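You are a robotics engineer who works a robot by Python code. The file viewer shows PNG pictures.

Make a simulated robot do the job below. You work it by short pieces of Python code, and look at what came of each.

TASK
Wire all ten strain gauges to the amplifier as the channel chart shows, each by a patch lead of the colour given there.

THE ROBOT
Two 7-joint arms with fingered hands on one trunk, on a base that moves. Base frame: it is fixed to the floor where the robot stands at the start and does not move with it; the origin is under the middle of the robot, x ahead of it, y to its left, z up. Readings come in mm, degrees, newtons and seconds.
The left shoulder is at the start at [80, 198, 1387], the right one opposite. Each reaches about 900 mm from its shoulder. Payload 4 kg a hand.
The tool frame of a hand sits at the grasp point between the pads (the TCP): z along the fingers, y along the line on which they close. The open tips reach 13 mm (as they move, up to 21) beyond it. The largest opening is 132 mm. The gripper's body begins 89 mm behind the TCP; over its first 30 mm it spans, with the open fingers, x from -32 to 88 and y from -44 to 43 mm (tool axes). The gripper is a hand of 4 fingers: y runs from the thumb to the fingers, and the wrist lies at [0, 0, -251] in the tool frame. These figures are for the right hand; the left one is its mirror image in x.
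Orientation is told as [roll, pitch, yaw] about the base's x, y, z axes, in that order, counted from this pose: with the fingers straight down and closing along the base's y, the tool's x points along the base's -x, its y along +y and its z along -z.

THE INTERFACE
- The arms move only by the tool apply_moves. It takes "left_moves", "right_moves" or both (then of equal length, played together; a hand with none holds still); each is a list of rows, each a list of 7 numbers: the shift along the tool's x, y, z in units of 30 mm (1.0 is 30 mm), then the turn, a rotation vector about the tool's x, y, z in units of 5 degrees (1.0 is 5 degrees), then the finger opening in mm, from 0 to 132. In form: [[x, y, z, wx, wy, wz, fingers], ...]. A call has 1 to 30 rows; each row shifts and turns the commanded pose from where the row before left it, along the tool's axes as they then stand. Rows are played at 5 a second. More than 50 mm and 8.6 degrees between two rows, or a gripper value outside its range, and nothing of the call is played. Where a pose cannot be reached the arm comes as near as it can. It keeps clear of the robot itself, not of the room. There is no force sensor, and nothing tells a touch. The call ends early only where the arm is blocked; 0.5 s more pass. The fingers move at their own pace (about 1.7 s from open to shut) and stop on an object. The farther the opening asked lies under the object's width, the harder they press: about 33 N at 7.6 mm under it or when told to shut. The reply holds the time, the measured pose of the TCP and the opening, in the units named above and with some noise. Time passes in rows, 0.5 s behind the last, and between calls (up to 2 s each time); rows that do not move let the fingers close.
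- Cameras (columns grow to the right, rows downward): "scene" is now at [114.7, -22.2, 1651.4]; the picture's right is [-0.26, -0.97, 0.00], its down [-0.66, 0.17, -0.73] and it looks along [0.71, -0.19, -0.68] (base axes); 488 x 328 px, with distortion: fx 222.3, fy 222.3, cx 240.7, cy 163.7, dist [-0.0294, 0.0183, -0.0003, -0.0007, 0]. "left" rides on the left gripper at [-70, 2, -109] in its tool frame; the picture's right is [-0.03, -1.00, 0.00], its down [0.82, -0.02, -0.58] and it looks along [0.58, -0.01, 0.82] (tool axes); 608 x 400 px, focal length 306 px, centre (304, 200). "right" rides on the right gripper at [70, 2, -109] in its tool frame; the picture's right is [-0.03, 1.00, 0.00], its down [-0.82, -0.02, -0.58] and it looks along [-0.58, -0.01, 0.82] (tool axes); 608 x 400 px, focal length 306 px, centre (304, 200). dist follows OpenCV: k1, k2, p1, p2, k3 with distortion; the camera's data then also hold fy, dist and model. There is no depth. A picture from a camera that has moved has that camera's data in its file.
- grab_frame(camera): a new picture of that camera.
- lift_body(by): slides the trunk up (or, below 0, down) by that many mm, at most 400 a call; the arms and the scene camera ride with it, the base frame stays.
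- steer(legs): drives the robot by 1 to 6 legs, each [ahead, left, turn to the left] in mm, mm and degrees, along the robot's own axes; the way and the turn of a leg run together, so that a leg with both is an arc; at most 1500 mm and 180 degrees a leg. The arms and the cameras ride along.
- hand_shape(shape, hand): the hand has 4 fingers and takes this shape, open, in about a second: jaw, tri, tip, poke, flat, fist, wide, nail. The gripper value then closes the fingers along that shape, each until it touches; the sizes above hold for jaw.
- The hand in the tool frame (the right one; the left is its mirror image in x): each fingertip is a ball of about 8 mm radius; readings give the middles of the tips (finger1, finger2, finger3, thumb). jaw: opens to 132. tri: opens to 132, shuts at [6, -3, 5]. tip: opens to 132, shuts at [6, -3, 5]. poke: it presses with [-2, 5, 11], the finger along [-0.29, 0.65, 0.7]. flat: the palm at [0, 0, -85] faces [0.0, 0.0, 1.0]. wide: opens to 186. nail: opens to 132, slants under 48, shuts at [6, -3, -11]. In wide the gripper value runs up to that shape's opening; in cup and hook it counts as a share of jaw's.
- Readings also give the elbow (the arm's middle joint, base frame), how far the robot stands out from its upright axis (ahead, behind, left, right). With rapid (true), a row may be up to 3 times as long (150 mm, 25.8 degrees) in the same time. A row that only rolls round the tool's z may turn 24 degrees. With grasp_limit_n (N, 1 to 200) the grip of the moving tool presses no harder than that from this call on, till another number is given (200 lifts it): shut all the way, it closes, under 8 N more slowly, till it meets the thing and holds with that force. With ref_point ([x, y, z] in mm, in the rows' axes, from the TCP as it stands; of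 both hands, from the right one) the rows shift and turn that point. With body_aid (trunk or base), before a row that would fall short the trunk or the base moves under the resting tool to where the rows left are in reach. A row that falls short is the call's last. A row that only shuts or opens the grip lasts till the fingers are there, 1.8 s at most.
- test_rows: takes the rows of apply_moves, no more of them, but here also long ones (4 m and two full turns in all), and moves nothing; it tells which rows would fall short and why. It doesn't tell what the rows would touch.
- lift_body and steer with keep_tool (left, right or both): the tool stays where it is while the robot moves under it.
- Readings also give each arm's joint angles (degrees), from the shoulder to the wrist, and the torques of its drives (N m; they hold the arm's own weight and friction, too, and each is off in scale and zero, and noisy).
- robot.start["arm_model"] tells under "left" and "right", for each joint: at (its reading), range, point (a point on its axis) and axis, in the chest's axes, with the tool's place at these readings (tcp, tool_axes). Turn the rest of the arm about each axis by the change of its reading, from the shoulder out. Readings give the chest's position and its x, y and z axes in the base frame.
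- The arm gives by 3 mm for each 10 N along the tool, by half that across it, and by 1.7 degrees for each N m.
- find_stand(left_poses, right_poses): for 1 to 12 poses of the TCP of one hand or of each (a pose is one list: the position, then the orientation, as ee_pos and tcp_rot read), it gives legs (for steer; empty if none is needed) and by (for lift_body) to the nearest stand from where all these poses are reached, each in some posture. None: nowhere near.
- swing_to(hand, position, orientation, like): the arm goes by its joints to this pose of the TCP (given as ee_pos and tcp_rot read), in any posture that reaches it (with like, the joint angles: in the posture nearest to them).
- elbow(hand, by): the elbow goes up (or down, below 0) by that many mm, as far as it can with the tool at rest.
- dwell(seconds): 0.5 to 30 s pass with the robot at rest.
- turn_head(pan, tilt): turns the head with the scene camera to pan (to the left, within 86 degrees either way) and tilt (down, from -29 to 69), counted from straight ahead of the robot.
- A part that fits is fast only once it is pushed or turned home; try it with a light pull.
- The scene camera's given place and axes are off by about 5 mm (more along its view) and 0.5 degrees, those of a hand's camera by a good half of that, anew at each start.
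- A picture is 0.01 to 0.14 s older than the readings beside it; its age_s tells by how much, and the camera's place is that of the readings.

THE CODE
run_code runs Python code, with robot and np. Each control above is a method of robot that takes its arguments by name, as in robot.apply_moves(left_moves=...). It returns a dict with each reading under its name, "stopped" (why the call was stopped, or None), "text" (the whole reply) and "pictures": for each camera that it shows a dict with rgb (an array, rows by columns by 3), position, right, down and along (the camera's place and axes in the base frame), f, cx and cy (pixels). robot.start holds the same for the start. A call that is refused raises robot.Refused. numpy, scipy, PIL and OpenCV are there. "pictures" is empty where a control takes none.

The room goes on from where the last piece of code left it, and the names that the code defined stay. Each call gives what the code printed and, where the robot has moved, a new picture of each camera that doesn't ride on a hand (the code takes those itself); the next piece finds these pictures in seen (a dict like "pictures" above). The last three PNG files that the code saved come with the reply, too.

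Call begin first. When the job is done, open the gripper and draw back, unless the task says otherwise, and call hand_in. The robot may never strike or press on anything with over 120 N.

Request:
begin()

```text
The code runs in /workdir/runs/start0.
t: 0.0
left_ee_pos: [372.4, 109.6, 1000.7]
left_tcp_rot: [0.0, 0.0, 0.0]
left_gripper_width: 132.1
left_shape: jaw
left_fingertips: [[-18.4, 73.8, 4.5], [17.7, 74.0, 5.0], [18.1, -73.9, 5.7], [-18.3, -73.9, 5.2]]
left_joint angles: [-16.6, -47.6, 86.5, 74.3, 118.9, 149.2, -134.5]
left_joint torques: [-1.23, 4.64, 12.76, 5.39, 0.16, 0.12, -0.12]
left_elbow: [89.1, 193.7, 1166.1]
right_ee_pos: [404.8, -215.4, 1037.3]
right_tcp_rot: [0.0, 0.1, 0.0]
right_gripper_width: 131.9
right_shape: jaw
right_fingertips: [[18.4, 74.2, 4.9], [-18.0, 73.8, 5.1], [-18.9, -74.0, 4.9], [18.3, -74.7, 5.1]]
right_joint angles: [2.9, -41.5, 90.5, 69.0, 105.8, 163.9, 12.9]
right_joint torques: [-1.02, 4.96, 10.75, 4.45, -0.15, 0.03, 0.07]
right_elbow: [119.5, -199.8, 1179.6]
trunk travel left (down, up): [-796.0, 44.0]
robot x, y, heading: [-0.7, 0.4, -0.1]
stands out: [467.0, 275.0, 301.0, 297.0]
chest position: [1.9, -0.2, 1386.0]
chest axes: [[1.0, 0.0, -0.0011], [0.0, 1.0, 0.0002], [0.0011, -0.0002, 1.0]]
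head pan, tilt: [-14.8, 42.6]
at 0 s; pictures: scene
```

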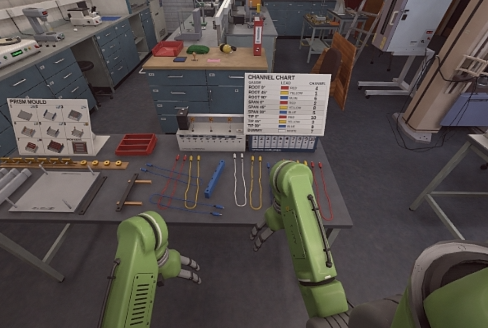

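```python
import numpy as np, cv2, json
from PIL import Image
print(robot.start.keys())
print(robot.start['arm_model'])
for c in ['scene','left','right']:
    r=robot.grab_frame(camera=c)
    p=r['pictures'][c]
    print(c,{k:v for k,v in p.items() if k!='rgb'})
    im=Image.fromarray(p['rgb'])
    im.resize((im.width*3,im.height*3),Image.LANCZOS).save(c+'.png')
print(r.keys()); print(r['text'])
```

```text
dict_keys(['stopped', 'text', 't', 'left_ee_pos', 'left_tcp_rot', 'left_gripper_width', 'left_shape', 'left_fingertips', 'left_joint angles', 'left_joint torques', 'left_elbow', 'right_ee_pos', 'right_tcp_rot', 'right_gripper_width', 'right_shape', 'right_fingertips', 'right_joint angles', 'right_joint torques', 'right_elbow', 'trunk travel left (down, up)', 'robot x, y, heading', 'stands out', 'chest position', 'chest axes', 'head pan, tilt', 'pictures', 'arm_model'])
{'left': {'at': [-16.63, -47.6, 86.53, 74.27, 118.88, 149.16, -134.49], 'range': [[-107.0, 107.0], [-66.0, 124.0], [-26.0, 95.0], [2.0, 147.0], [-164.0, 164.0], [-164.0, 164.0], [-172.0, 172.0]], 'point': [[78.4, 197.8, 100.2], [78.5, 197.8, 0.2], [-40.2, 233.2, -113.2], [87.8, 195.0, -221.0], [187.4, 165.3, -215.6], [370.1, 110.7, -133.6], [370.2, 110.7, -203.6]], 'axis': [[-0.0011, 0.0002, 1.0], [-0.2861, -0.9582, -0.0002], [-0.2861, -0.9582, -0.0002], [-0.2861, -0.9582, -0.0002], [-0.8803, 0.2629, -0.3949], [-0.6076, 0.6179, 0.4991], [-0.0014, 0.0004, 1.0]], 'slides': [False, False, False, False, False, False, False], 'tcp': [370.4, 110.6, -385.0], 'tool_axes': [[-1.0, -0.0001, -0.0014], [-0.0001, 1.0, -0.0004], [0.0014, -0.0004, -1.0]]}, 'right': {'at': [2.94, -41.49, 90.52, 69.02, 105.82, 163.87, 12.88], 'range': [[-107.0, 107.0], [-66.0, 124.0], [-26.0, 95.0], [2.0, 147.0], [-164.0, 164.0], [-164.0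, 164.0], [-172.0, 172.0]], 'point': [[78.4, -197.3, 100.3], [78.5, -197.3, 0.3], [-32.5, -191.6, -125.7], [117.8, -199.3, -208.4], [220.8, -204.6, -194.2], [403.5, -214.0, -96.5], [403.6, -214.0, -166.5]], 'axis': [[0.0011, -0.0002, -1.0], [-0.0512, -0.9987, 0.0001], [-0.0512, -0.9987, 0.0001], [-0.0512, -0.9987, 0.0001], [0.8809, -0.0451, 0.4711], [0.8447, 0.193, -0.4993], [0.0011, -0.0002, -1.0]], 'slides': [False, False, False, False, False, False, False], 'tcp': [403.8, -214.0, -347.8], 'tool_axes': [[-1.0, 0.0, -0.0011], [0.0, 1.0, -0.0002], [0.0011, -0.0002, -1.0]]}}
scene {'position': array([ 114.7,  -22.2, 1651.4]), 'right': array([-2.552e-01, -9.669e-01,  1.000e-04]), 'down': array([-0.6558,  0.173 , -0.7348]), 'along': array([ 0.7105, -0.1876, -0.6782]), 'f': 222.3, 'cx': 240.7, 'cy': 163.7, 'fy': 222.3, 'dist': array([-0.0294,  0.0183, -0.0003, -0.0007,  0.    ]), 'model': 'radial', 'age_s': 0.025}
left {'position': array([ 443.8,  111.2, 1110. ]), 'right': array([ 2.590e-02, -9.997e-01, -3.000e-04]), 'down': array([-0.8154, -0.0213,  0.5785]), 'along': array([-0.5783, -0.0147, -0.8156]), 'f': 306.1, 'cx': 304.0, 'cy': 200.0, 'age_s': 0.04}
right {'position': array([ 336.2, -212.7, 1146.5]), 'right': array([2.420e-02, 9.997e-01, 1.000e-04]), 'down': array([ 0.8176, -0.0199,  0.5755]), 'along': array([ 0.5753, -0.0138, -0.8179]), 'f': 306.1, 'cx': 304.0, 'cy': 200.0, 'age_s': 0.028}
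dict_keys(['stopped', 'text', 'taken', 'pictures'])
taken
at 0 s; pictures: scene.png, left.png, right.png
```

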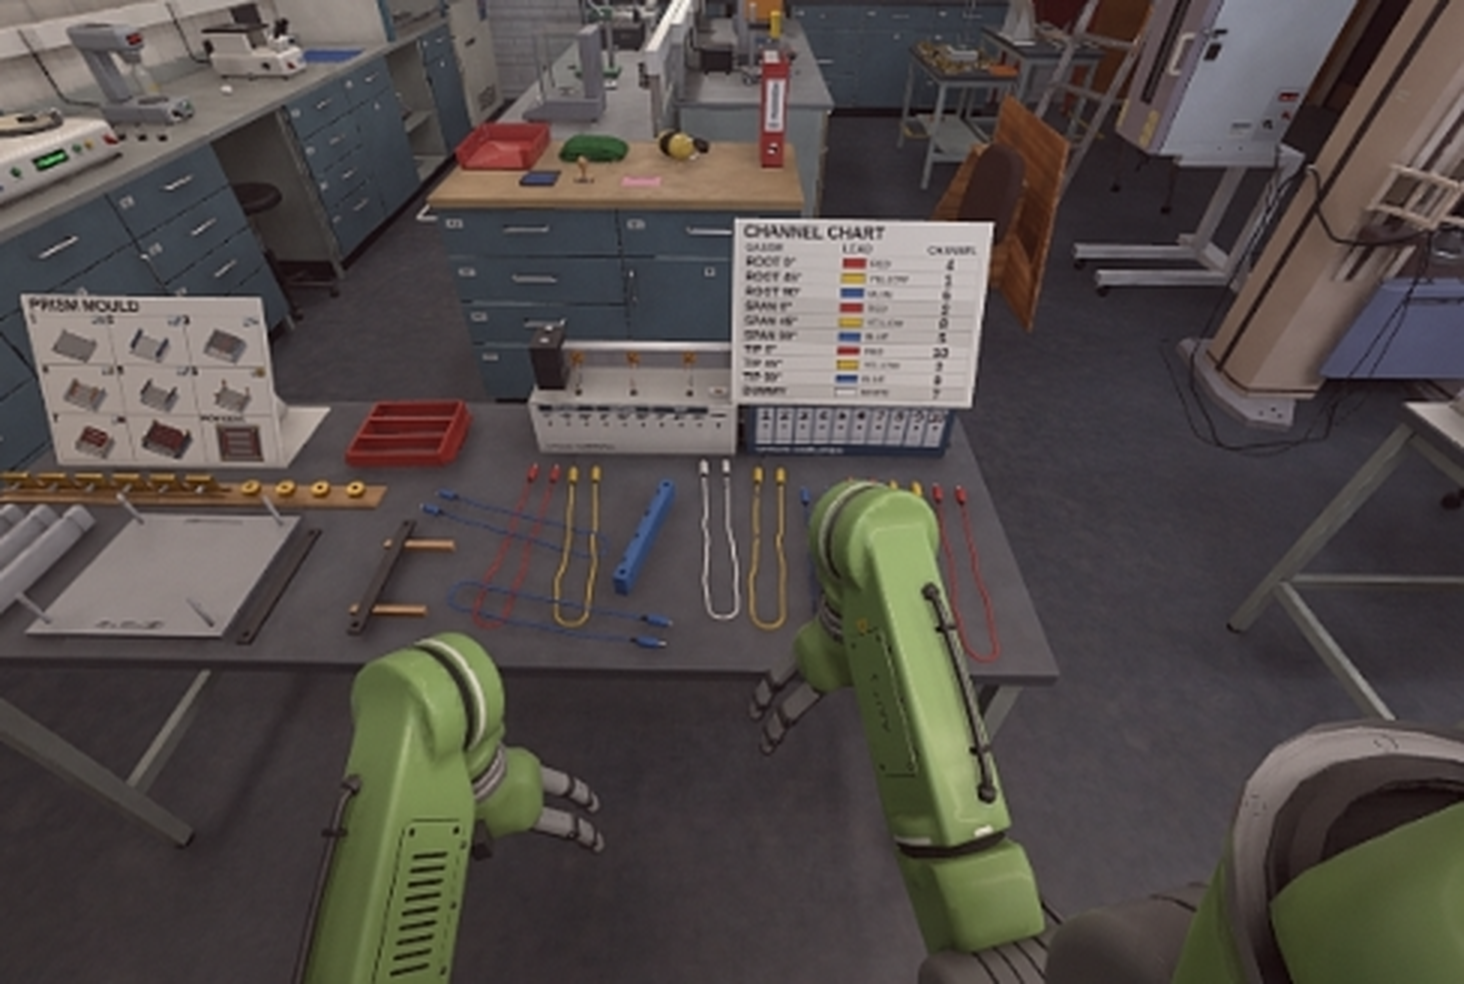

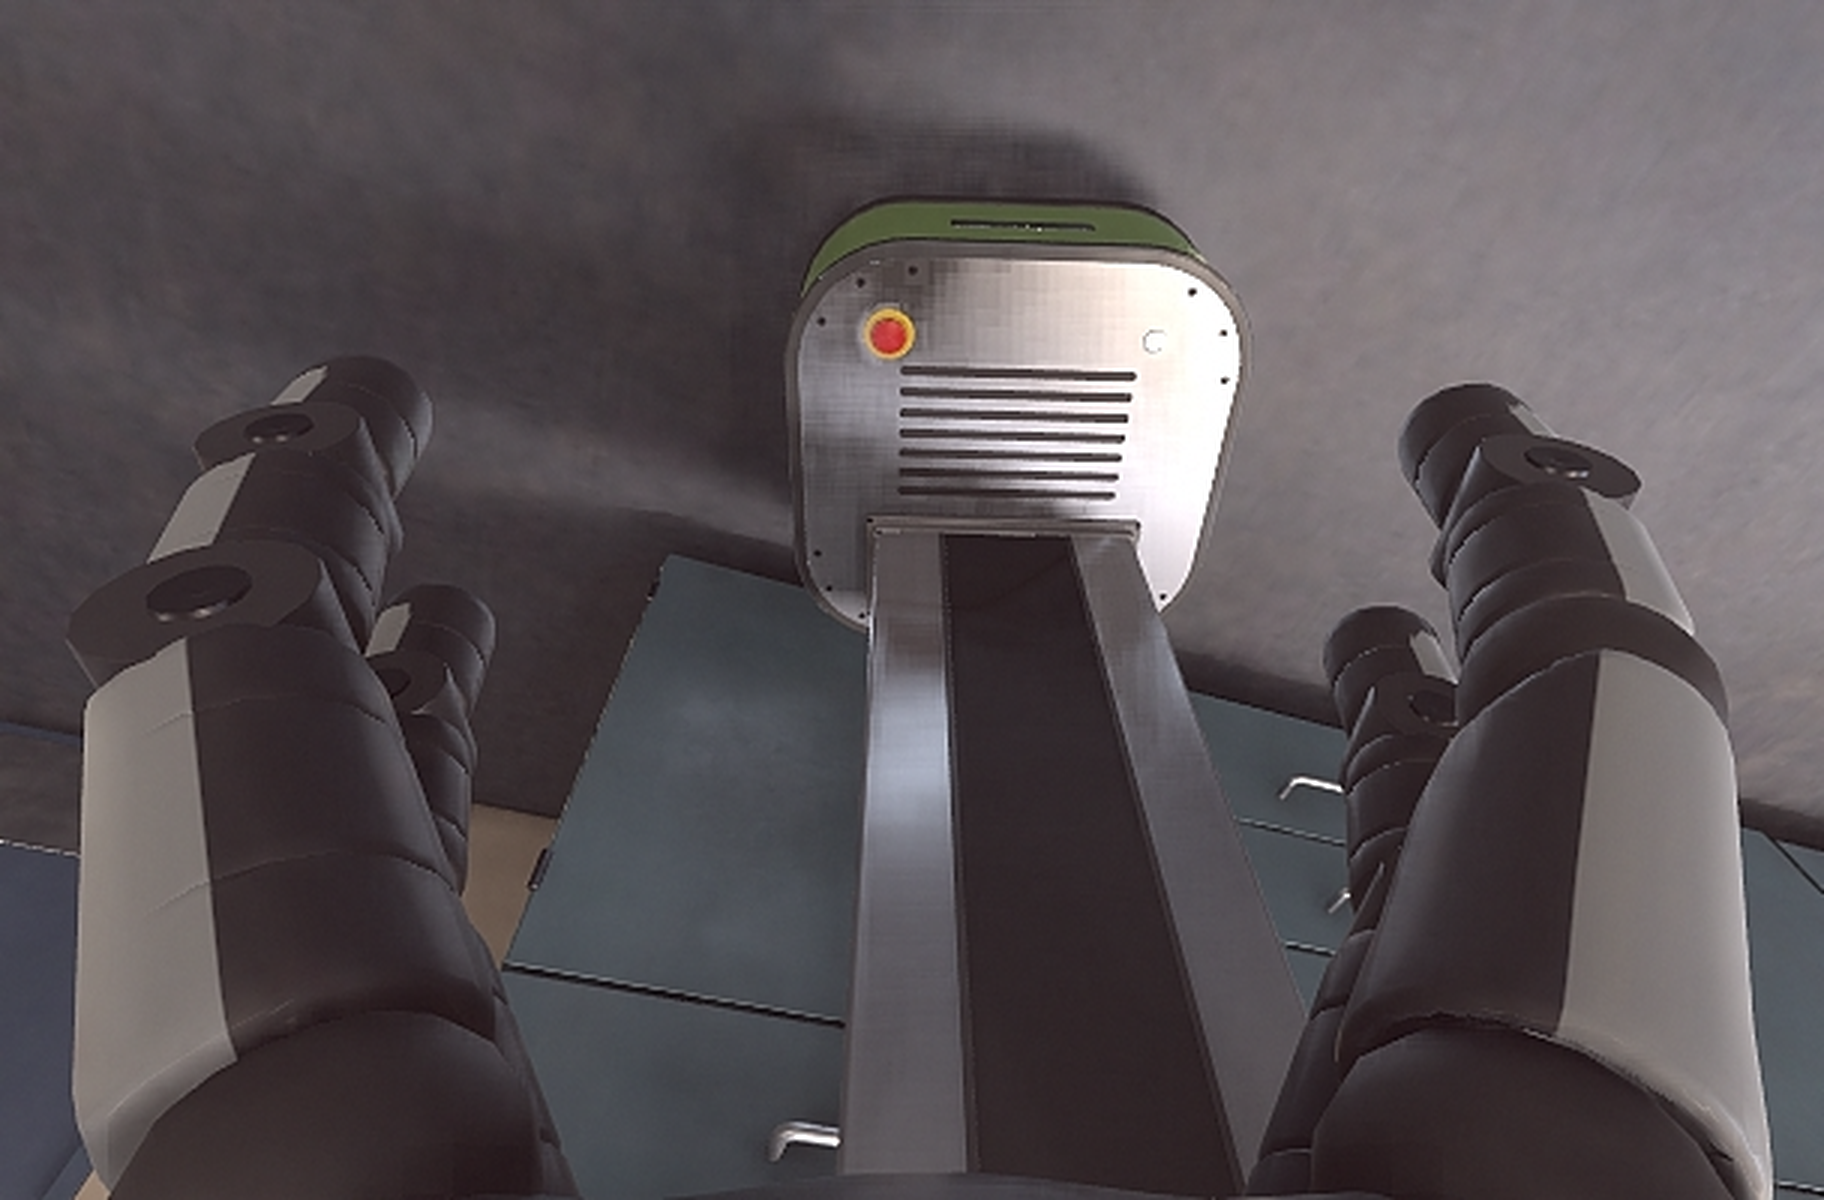

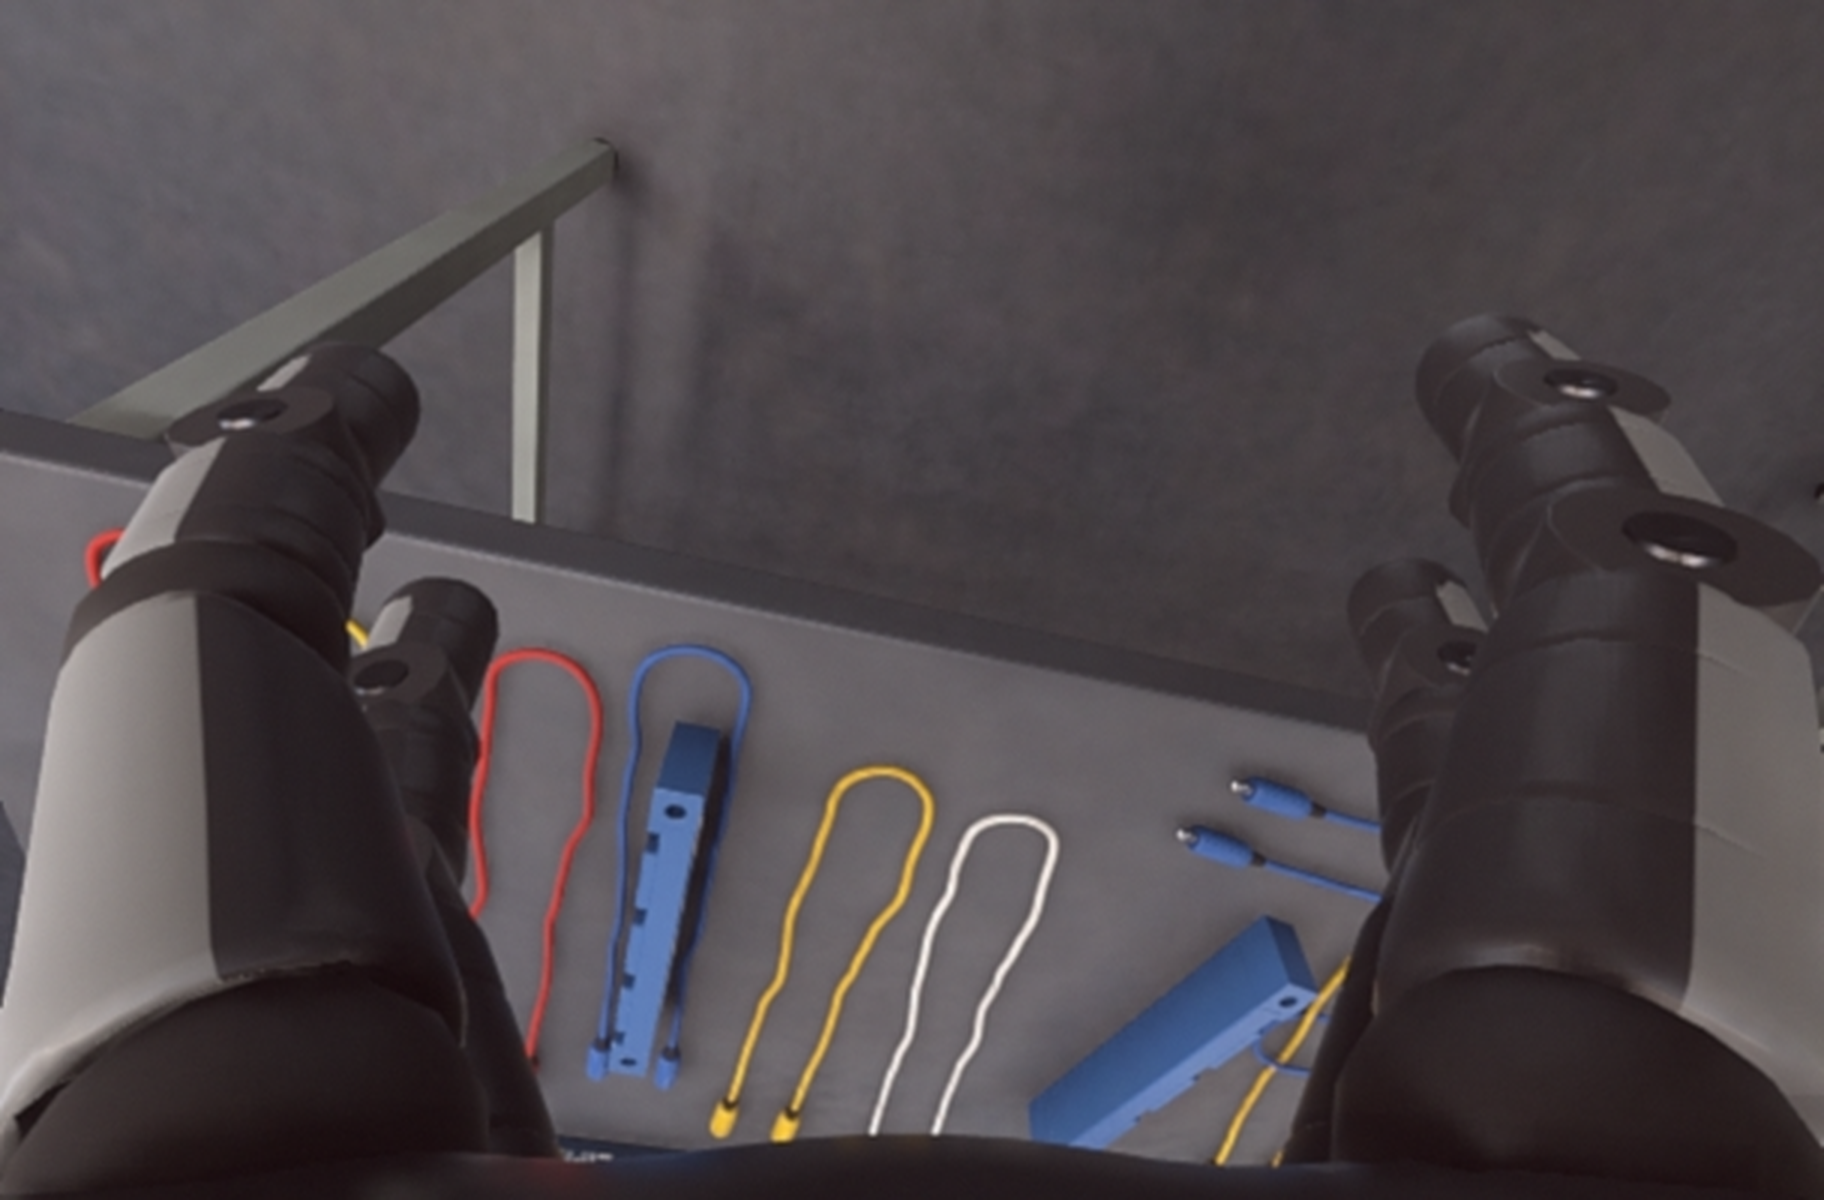

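```python
from scipy.spatial.transform import Rotation as Rot
np.set_printoptions(precision=2,suppress=True,linewidth=160)
R0=np.diag([-1.,1,-1])
def rpy2R(rpy): return Rot.from_euler('xyz',rpy,degrees=True).as_matrix()@R0
def R2rpy(R): return Rot.from_matrix(R@R0).as_euler('xyz',degrees=True)
def grab(c): return robot.grab_frame(camera=c)['pictures'][c]
def Kmat(p): return np.array([[p['f'],0,p['cx']],[0,p.get('fy',p['f']),p['cy']],[0,0,1.]])
def camR(p):
    M=np.array([p['right'],p['down'],p['along']]).T
    U,_,Vt=np.linalg.svd(M); return U@Vt
def ray(p,uv):
    if 'dist' in p:
        x=cv2.undistortPoints(np.array([[uv]],float),Kmat(p),np.array(p['dist']))[0,0]
    else: x=[(uv[0]-p['cx'])/p['f'],(uv[1]-p['cy'])/p['f']]
    d=camR(p)@np.array([x[0],x[1],1.]); return np.array(p['position']),d/np.linalg.norm(d)
def proj(p,X):
    X=np.atleast_2d(X).astype(float); Y=(X-p['position'])@camR(p)
    uv=cv2.projectPoints(Y,np.zeros(3),np.zeros(3),Kmat(p),np.array(p.get('dist',np.zeros(5))))[0][:,0]
    return uv if len(uv)>1 else uv[0]
def onz(p,uv,z):
    o,d=ray(p,uv); return o+d*(z-o[2])/d[2]
def onplane(p,uv,P,n):
    o,d=ray(p,uv); return o+d*((P-o)@n)/(d@n)
def tri(obs):
    A=np.zeros((3,3));b=np.zeros(3)
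    for p,uv in obs:
        o,d=ray(p,uv);M=np.eye(3)-np.outer(d,d);A+=M;b+=M@o
    X=np.linalg.solve(A,b)
    return X,[np.round(proj(p,X)-uv,1) for p,uv in obs]
def show(p,name,box=None,s=2):
    im=Image.fromarray(p['rgb'] if isinstance(p,dict) else p)
    if box: im=im.crop(box)
    im.resize((int(im.width*s),int(im.height*s)),Image.BICUBIC).save(name+'.png')
S0=grab('scene');Rr0=grab('right')
for a,b in [((722,617),(1012,820)),((768,628),(885,772)),((664,623),(1185,835)),((660,645),(1238,788))]:
    print(tri([(S0,np.array(a)/3-.33),(Rr0,np.array(b)/3-.33)]))
```

```text
(array([ 704.62, -173.71,  826.71]), [array([-0.6,  0.9]), array([-2. ,  2.3])])
(array([ 674.  , -237.59,  819.39]), [array([-0.5,  0.6]), array([-1.8,  1.6])])
(array([708.32, -86.3 , 836.08]), [array([-0.5,  1.1]), array([-1.8,  2.8])])
(array([660.52, -72.27, 850.65]), [array([-0.4,  1.4]), array([-2. ,  3.8])])
at 0 s; pictures: none, as the robot has not moved
```

```python
for n,uv in dict(frontR=(1056,674),frontL=(0,659),frontM=(600,667),gL=(540,453),gR=(736,454),aL=(746,455),aR=(944,456),back=(400,402),whiteplug=(704,466),redR=(962,493),blueL=(432,510)).items():
    print(n,onz(S0,np.array(uv)/3-.33,825))
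show(S0,'a',(160,65,340,160),8)
```

```text
frontR [ 491.51 -610.76  825.  ]
frontL [902.41 849.04 825.  ]
frontM [669.61  12.68 825.  ]
gL [1180.55   66.43  825.  ]
gR [1079.76 -303.01  825.  ]
aL [1071.86 -320.99  825.  ]
aR [ 970.77 -693.45  825.  ]
back [1434.33  348.89  825.  ]
whiteplug [1060.66 -234.29  825.  ]
redR [ 866.31 -673.37  825.  ]
blueL [1067.12  262.88  825.  ]
at 0 s; pictures: a.png
```

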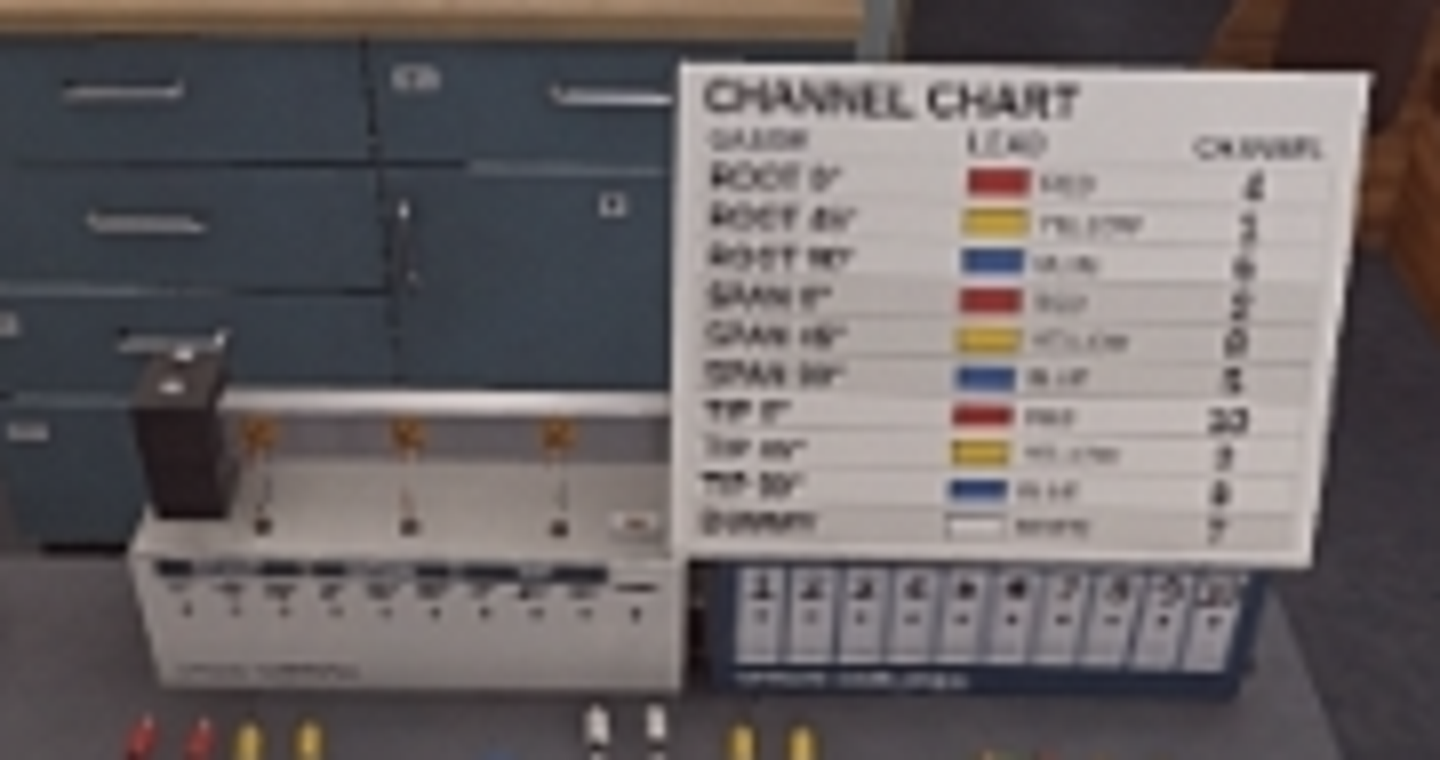

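```python
r=robot.steer(legs=[[0,0,-15.4],[300,0,0]])
print(r['text'])
r=robot.turn_head(pan=0,tilt=50)
S1=grab('scene');show(S1,'a',s=3)
```

```text
t: 3.7
left_ee_pos: [676.3, -72.8, 999.4]
left_tcp_rot: [0.0, 0.1, -15.6]
left_gripper_width: 132.1
left_shape: jaw
left_fingertips: [[-18.4, 73.8, 4.5], [17.7, 74.0, 5.0], [18.1, -73.9, 5.7], [-18.3, -73.9, 5.2]]
left_joint angles: [-16.6, -47.5, 86.5, 74.1, 118.9, 149.2, -134.5]
left_joint torques: [-0.92, 4.52, 13.09, 6.17, 0.09, 0.17, -0.14]
left_elbow: [424.8, 85.4, 1165.5]
right_ee_pos: [620.5, -394.6, 1038.1]
right_tcp_rot: [0.0, 0.1, -15.5]
right_gripper_width: 131.9
right_shape: jaw
right_fingertips: [[18.4, 74.2, 4.9], [-18.0, 73.8, 5.1], [-18.9, -74.0, 4.9], [18.3, -74.7, 5.1]]
right_joint angles: [2.9, -41.4, 90.6, 68.7, 105.8, 163.9, 12.8]
right_joint torques: [-1.05, 4.58, 10.96, 4.88, -0.18, 0.06, 0.07]
right_elbow: [349.6, -301.1, 1180.6]
trunk travel left (down, up): [-796.0, 44.0]
robot x, y, heading: [286.7, -78.4, -15.5]
stands out: [469.0, 275.0, 301.0, 297.0]
chest position: [288.9, -80.3, 1385.6]
chest axes: [[0.9637, -0.2668, -0.0024], [0.2668, 0.9637, 0.0002], [0.0022, -0.0008, 1.0]]
head pan, tilt: [-14.8, 42.6]
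at 5 s; pictures: scene, a.png
```

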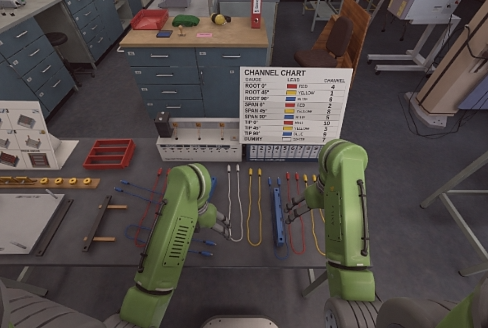

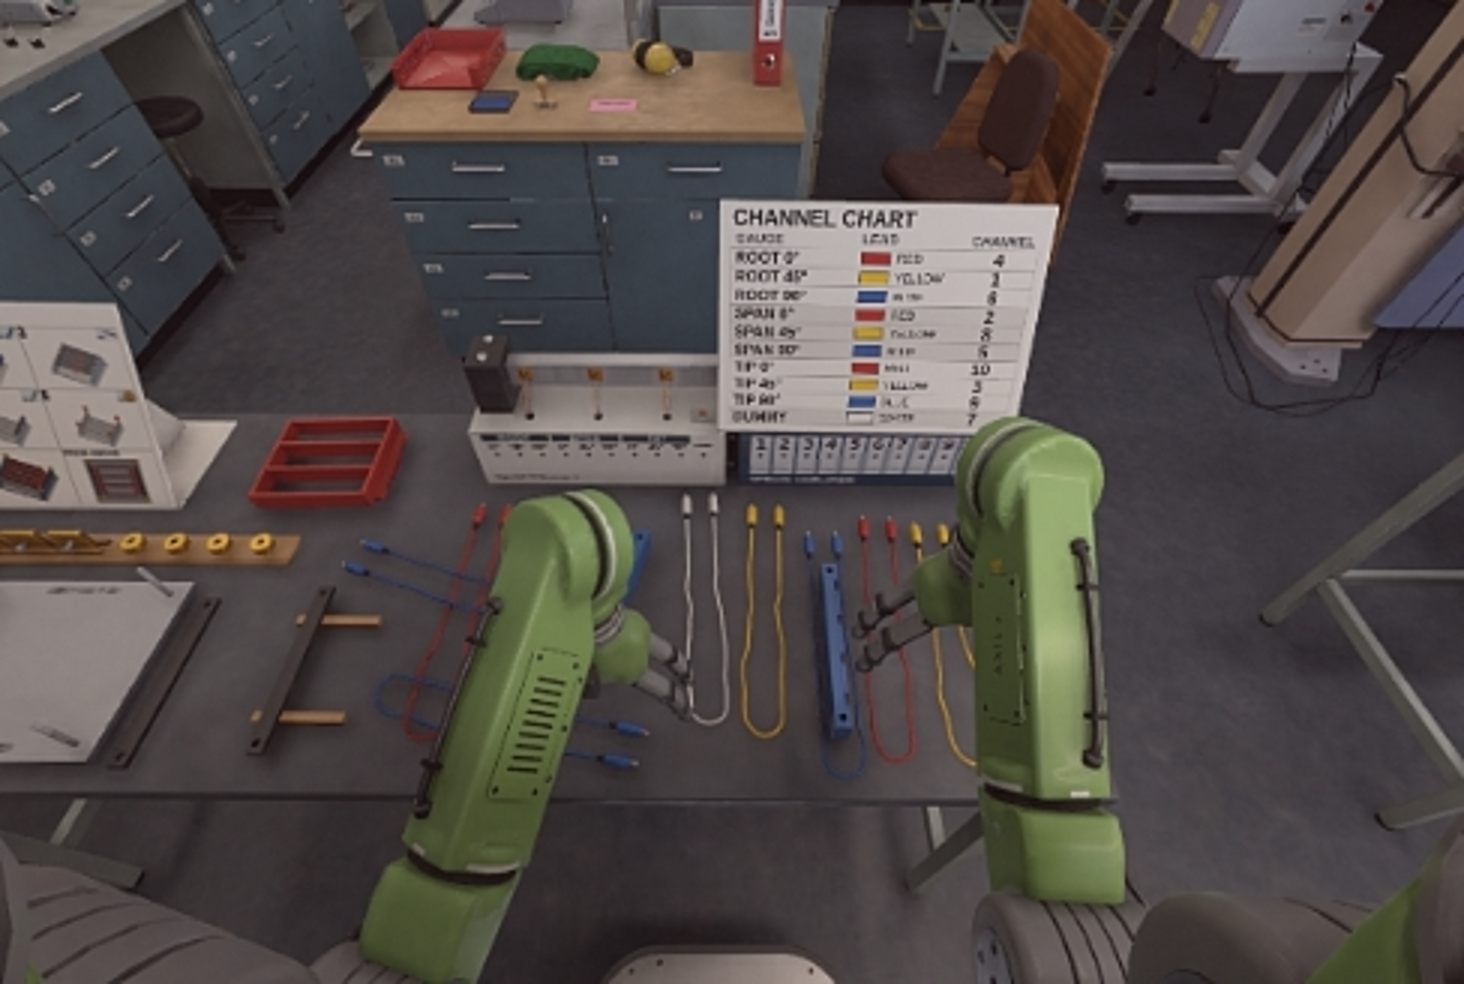

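```python
TY=-15.5
RT=Rot.from_euler('z',TY,degrees=True).as_matrix()   # table->base
def toT(p):
    q=dict(p)
    for k in ['position','right','down','along']: q[k]=RT.T@np.array(p[k])
    return q
def grab(c): return toT(robot.grab_frame(camera=c)['pictures'][c])
S0=toT(S0);Rr0=toT(Rr0);S1=toT(S1)
ST={'r':r}
def upd(r):
    ST['r']=r
    if r.get('stopped'): print('STOPPED:',r['stopped'])
    return r
def meas(h,r=None):
    r=r or ST['r']
    return RT.T@np.array(r[h+'_ee_pos']), RT.T@rpy2R(r[h+'_tcp_rot'])
CMD={h:meas(h) for h in ['left','right']}
GR={'left':132,'right':132}
def Rx(a): return Rot.from_euler('x',a,degrees=True).as_matrix()
def Ry(a): return Rot.from_euler('y',a,degrees=True).as_matrix()
def Rz(a): return Rot.from_euler('z',a,degrees=True).as_matrix()
def ori(tilt=0,yaw=0,flip=False,roll=0):
    return Rz(yaw)@Rx(roll)@Ry(-tilt)@R0@(Rz(180) if flip else np.eye(3))
def mkrows(p0,Ra,p1,Rb,g,step=30,astep=6,n=None):
    w=Rot.from_matrix(Ra.T@Rb).as_rotvec()
    if n is None: n=max(1,int(np.ceil(max(np.linalg.norm(p1-p0)/step,np.degrees(np.linalg.norm(w))/astep))))
    rows=[];R=Ra.copy();dR=Rot.from_rotvec(w/n).as_matrix()
    for i in range(n):
        rows.append([float(x) for x in list(R.T@(p1-p0)/n/30)+list(np.degrees(w/n)/5)+[g]]);R=R@dR
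    return rows
def play(h,rows,**kw):
    for i in range(0,len(rows),30):
        r=upd(robot.apply_moves(**{h+'_moves':rows[i:i+30]},**kw))
        if r.get('stopped'): 
            print(r['text'][:600]); CMD[h]=meas(h); return False
    return True
def move(h,p=None,R=None,g=None,step=30,astep=6,**kw):
    p0,Ra=CMD[h]
    p=p0 if p is None else np.array(p,float); R=Ra if R is None else R
    if g is not None: GR[h]=g
    rows=mkrows(p0,Ra,p,R,GR[h],step,astep)
    CMD[h]=(p,R)
    return play(h,rows,**kw)
def test(h,p,R):
    p0,Ra=CMD[h]
    rows=mkrows(p0,Ra,np.array(p,float),R,GR[h],45,8)
    return robot.test_rows(**{h+'_moves':rows[:30]})['text']
def st(h):
    p,R=meas(h);r=ST['r']
    print(h,'p',p,'err',p-CMD[h][0],'aerr',np.degrees(Rot.from_matrix(R@CMD[h][1].T).as_rotvec()),'w',r[h+'_gripper_width'],'q',r[h+'_joint angles'])
print(CMD)
print(test('right',[850,-215,1060],ori(50)))
print(test('left',[850,215,1060],ori(50,flip=True)))
print(test('left',[850,215,1060],ori(50)))
```

```text
{'left': (array([ 670.21,  109.9 , 1001.1 ]), array([[-1.,  0.,  0.],
       [ 0.,  1.,  0.],
       [ 0.,  0., -1.]])), 'right': (array([ 703.51, -214.5 , 1037.8 ]), array([[-1.,  0.,  0.],
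       [-0.,  1.,  0.],
       [ 0.,  0., -1.]]))}
every row is in reach
right fingertips at the last pose, as now bent (base frame): [[773.0, -360.0, 1043.0], [795.0, -366.0, 1071.0], [756.0, -509.0, 1071.0], [733.0, -503.0, 1043.0]]
left hand would fall short: row 8, 9, 10, 11, 12, 13, 14, 15, 16, 17, 18, 19, 20, 21, 22, 23 (row 8: joint 3, 7 at its end (1 is at the shoulder); short by 8.0 mm and 6.0 degrees; another posture of the arm reaches the last pose; with body_aid the robot looks for a place from which the rows are in reach)
left fingertips at the last pose, as now bent (base frame): [[848.0, -87.0, 1042.0], [870.0, -93.0, 1070.0], [910.0, 49.0, 1070.0], [887.0, 55.0, 1042.0]]
every row is in reach
left fingertips at the last pose, as now bent (base frame): [[910.0, 49.0, 1070.0], [887.0, 55.0, 1042.0], [848.0, -88.0, 1042.0], [870.0, -94.0, 1070.0]]
at 5 s; pictures: scene
```

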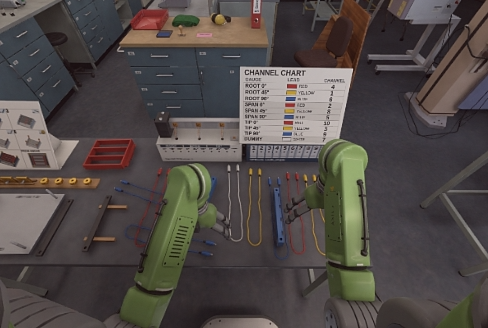

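```python
move('right',[880,-215,1080],ori(65));st('right')
A1=grab('right')
def showr(p,name,s=2,box=None):
    a=p['rgb']
    if box: a=a[box[1]:box[3],box[0]:box[2]]
    show(np.ascontiguousarray(a[::-1,::-1]),name,s=s)
showr(A1,'a',2.5)
```

```text
right p [ 874.63 -213.74 1079.5 ] err [-5.37  1.26 -0.5 ] aerr [ 0.22  1.5  -0.05] w 131.9 q [3.5, -20.3, 26.7, 116.5, 164.5, 69.9, 67.5]
at 8 s; pictures: scene, a.png
```

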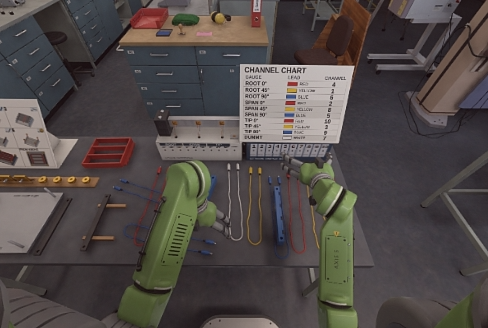

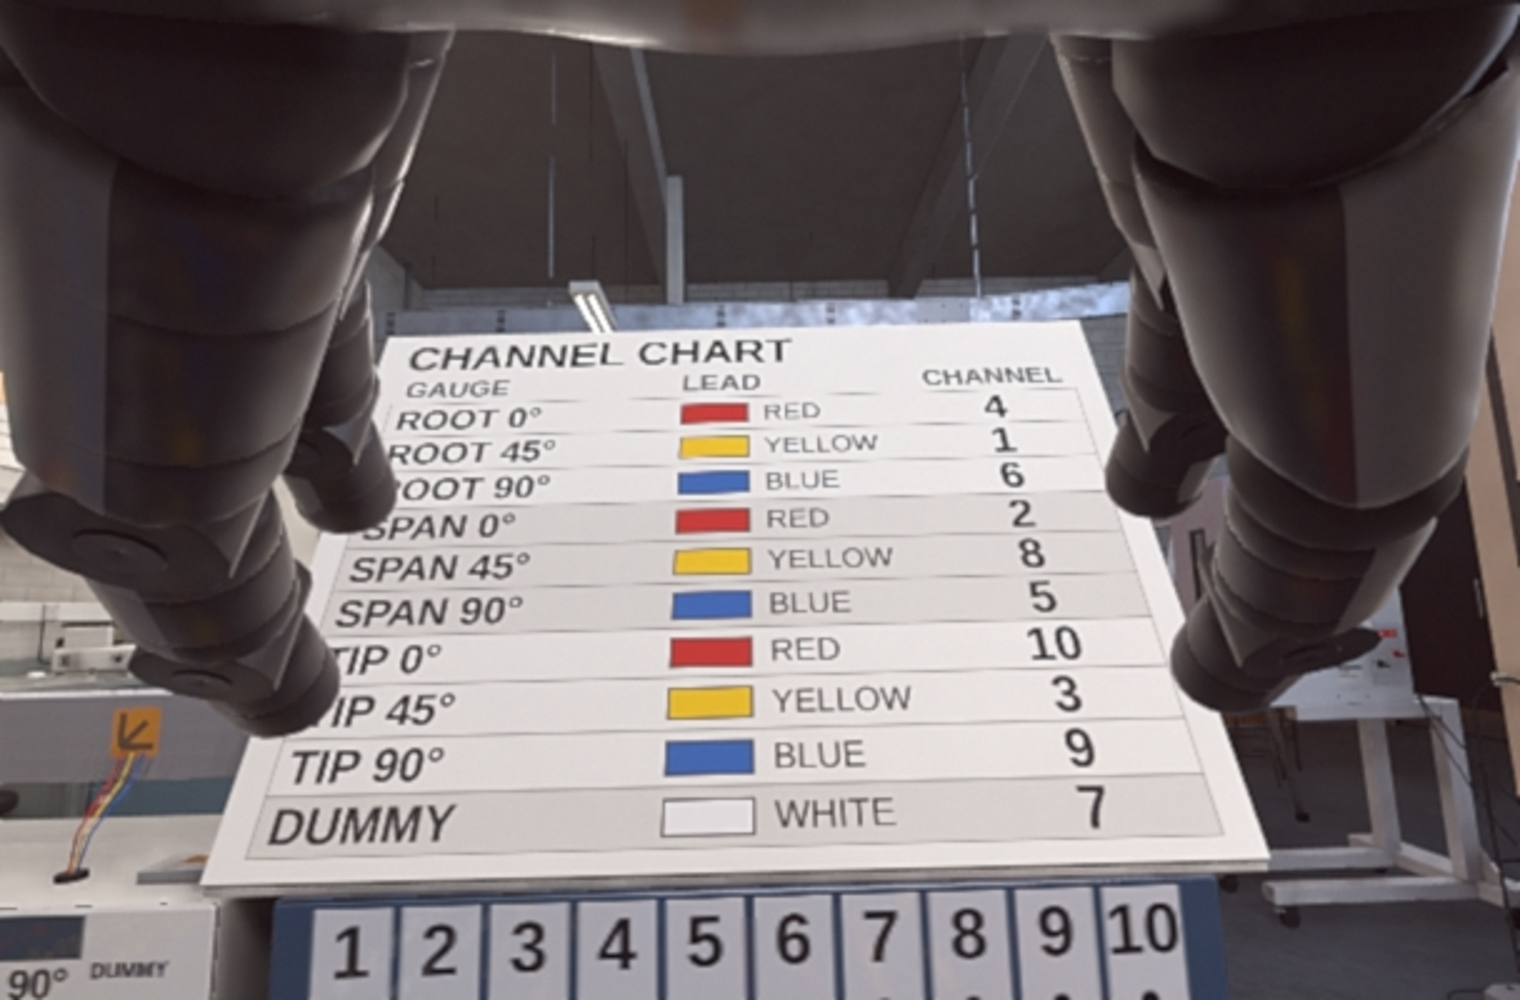

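```python
move('right',[930,-215,980],ori(30));st('right')
A2=grab('right');showr(A2,'a',2.5)
move('right',[930,-100,980],ori(30));st('right')
A3=grab('right');showr(A3,'b',2.5)
```

```text
right p [ 921.21 -213.69  979.5 ] err [-8.79  1.31 -0.5 ] aerr [0.26 1.6  0.15] w 131.9 q [2.3, 3.7, 31.2, 82.5, 146.7, 108.0, 53.5]
right p [923.1  -97.77 978.5 ] err [-6.9   2.23 -1.5 ] aerr [ 0.18  1.6  -0.  ] w 131.9 q [-13.1, 5.8, 30.3, 79.3, 140.2, 106.1, 68.3]
at 12 s; pictures: scene, a.png, b.png
```

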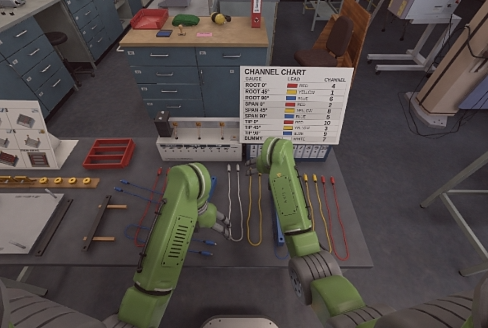

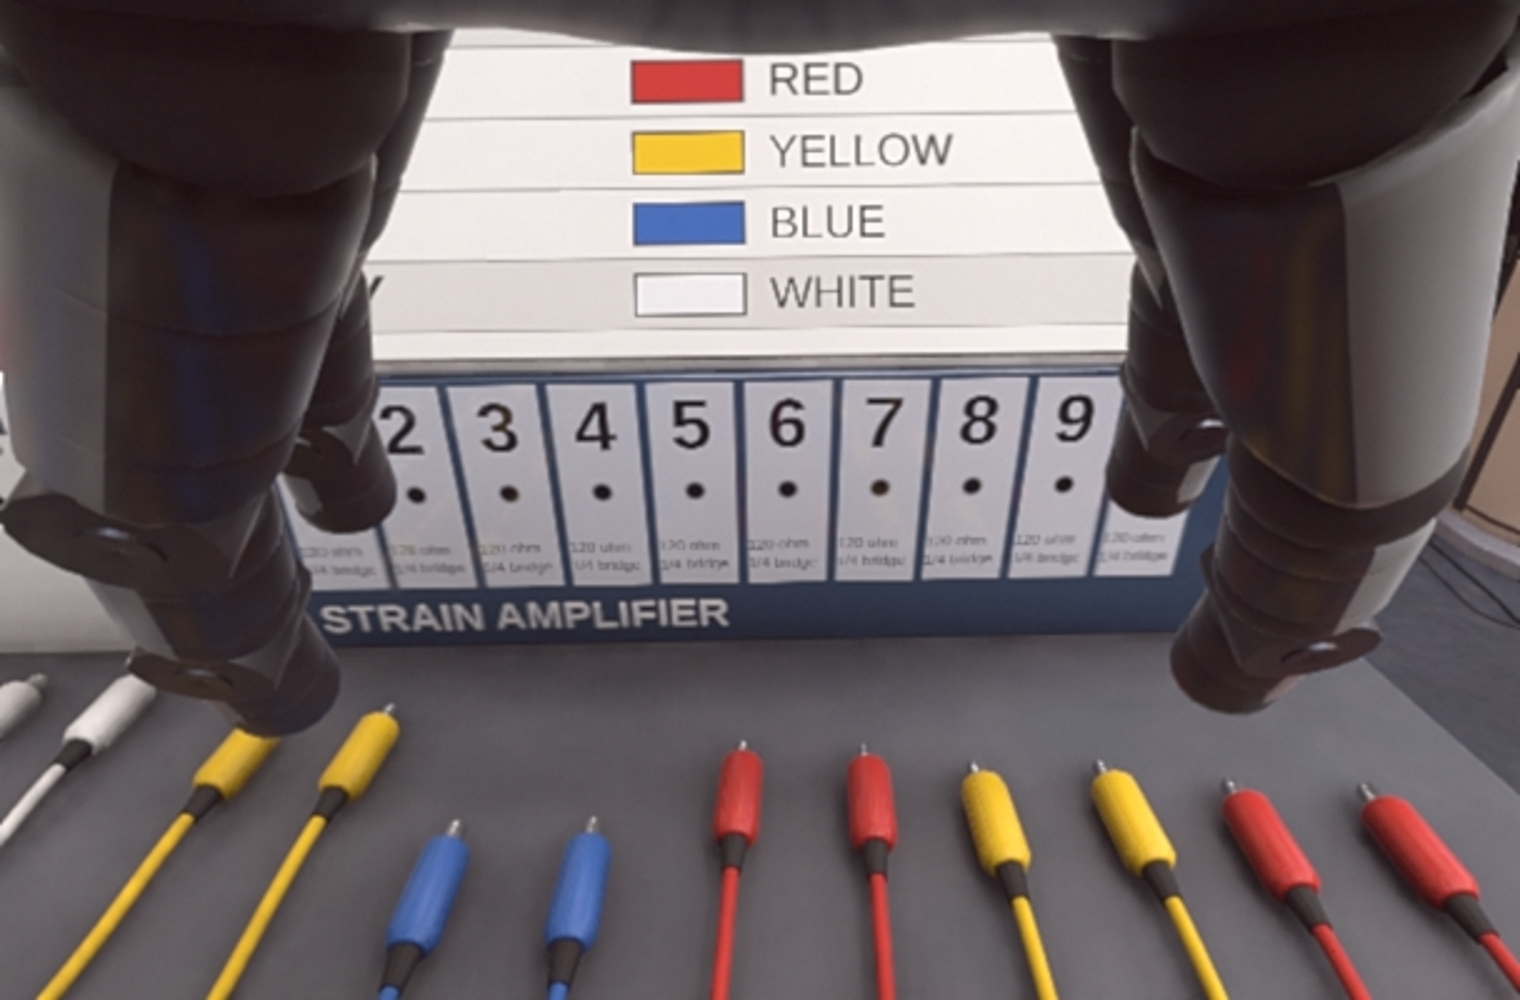

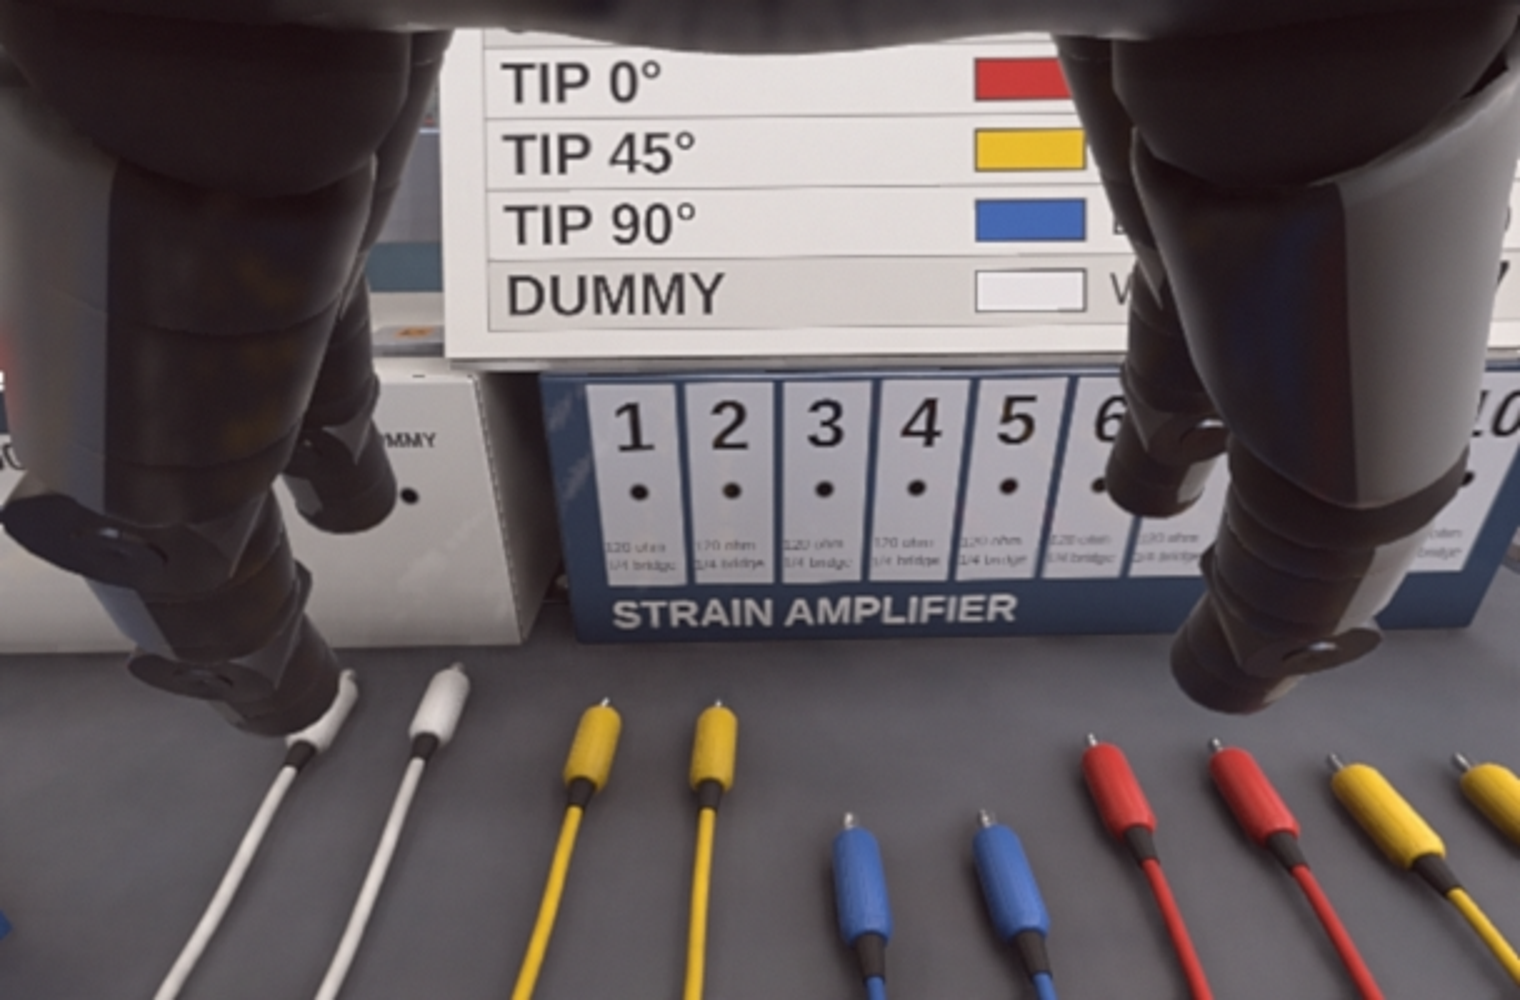

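```python
def sync(h,n=3):
    ps=[];Rs=[]
    for i in range(n):
        r=upd(robot.dwell(seconds=0.5));p,R=meas(h);ps.append(p);Rs.append(R)
    CMD[h]=(np.mean(ps,0),Rot.from_matrix(Rs).mean().as_matrix())
    return np.array(ps)
print(sync('right',5))
move('left',[700,420,1030],ori(0));st('left')
move('right',[930,30,980],ori(30));st('right')
A4=grab('right');showr(A4,'a',2)
move('right',[900,170,980],ori(30));st('right')
A5=grab('right');showr(A5,'b',2)
```

```text
[[923.13 -97.86 978.5 ]
 [923.08 -98.08 978.5 ]
 [923.08 -98.08 978.5 ]
 [923.06 -97.99 978.5 ]
 [923.06 -97.99 978.5 ]]
left p [ 680.74  233.2  1012.2 ] err [ -19.26 -186.8   -17.8 ] aerr [ 0.   0.  -0.1] w 132.1 q [6.5, -50.1, 92.6, 71.8, 116.6, 151.8, -159.9]
right p [929.05  29.34 978.4 ] err [-0.95 -0.66 -1.6 ] aerr [-0.26  0.1  -0.25] w 131.9 q [-28.1, 15.5, 26.6, 68.6, 134.6, 101.5, 84.9]
right p [899.08 169.95 978.5 ] err [-0.92 -0.05 -1.5 ] aerr [-0.43  0.3  -0.45] w 131.9 q [-42.8, 30.4, 18.9, 54.9, 129.5, 98.7, 101.7]
at 20 s; pictures: scene, a.png, b.png
```

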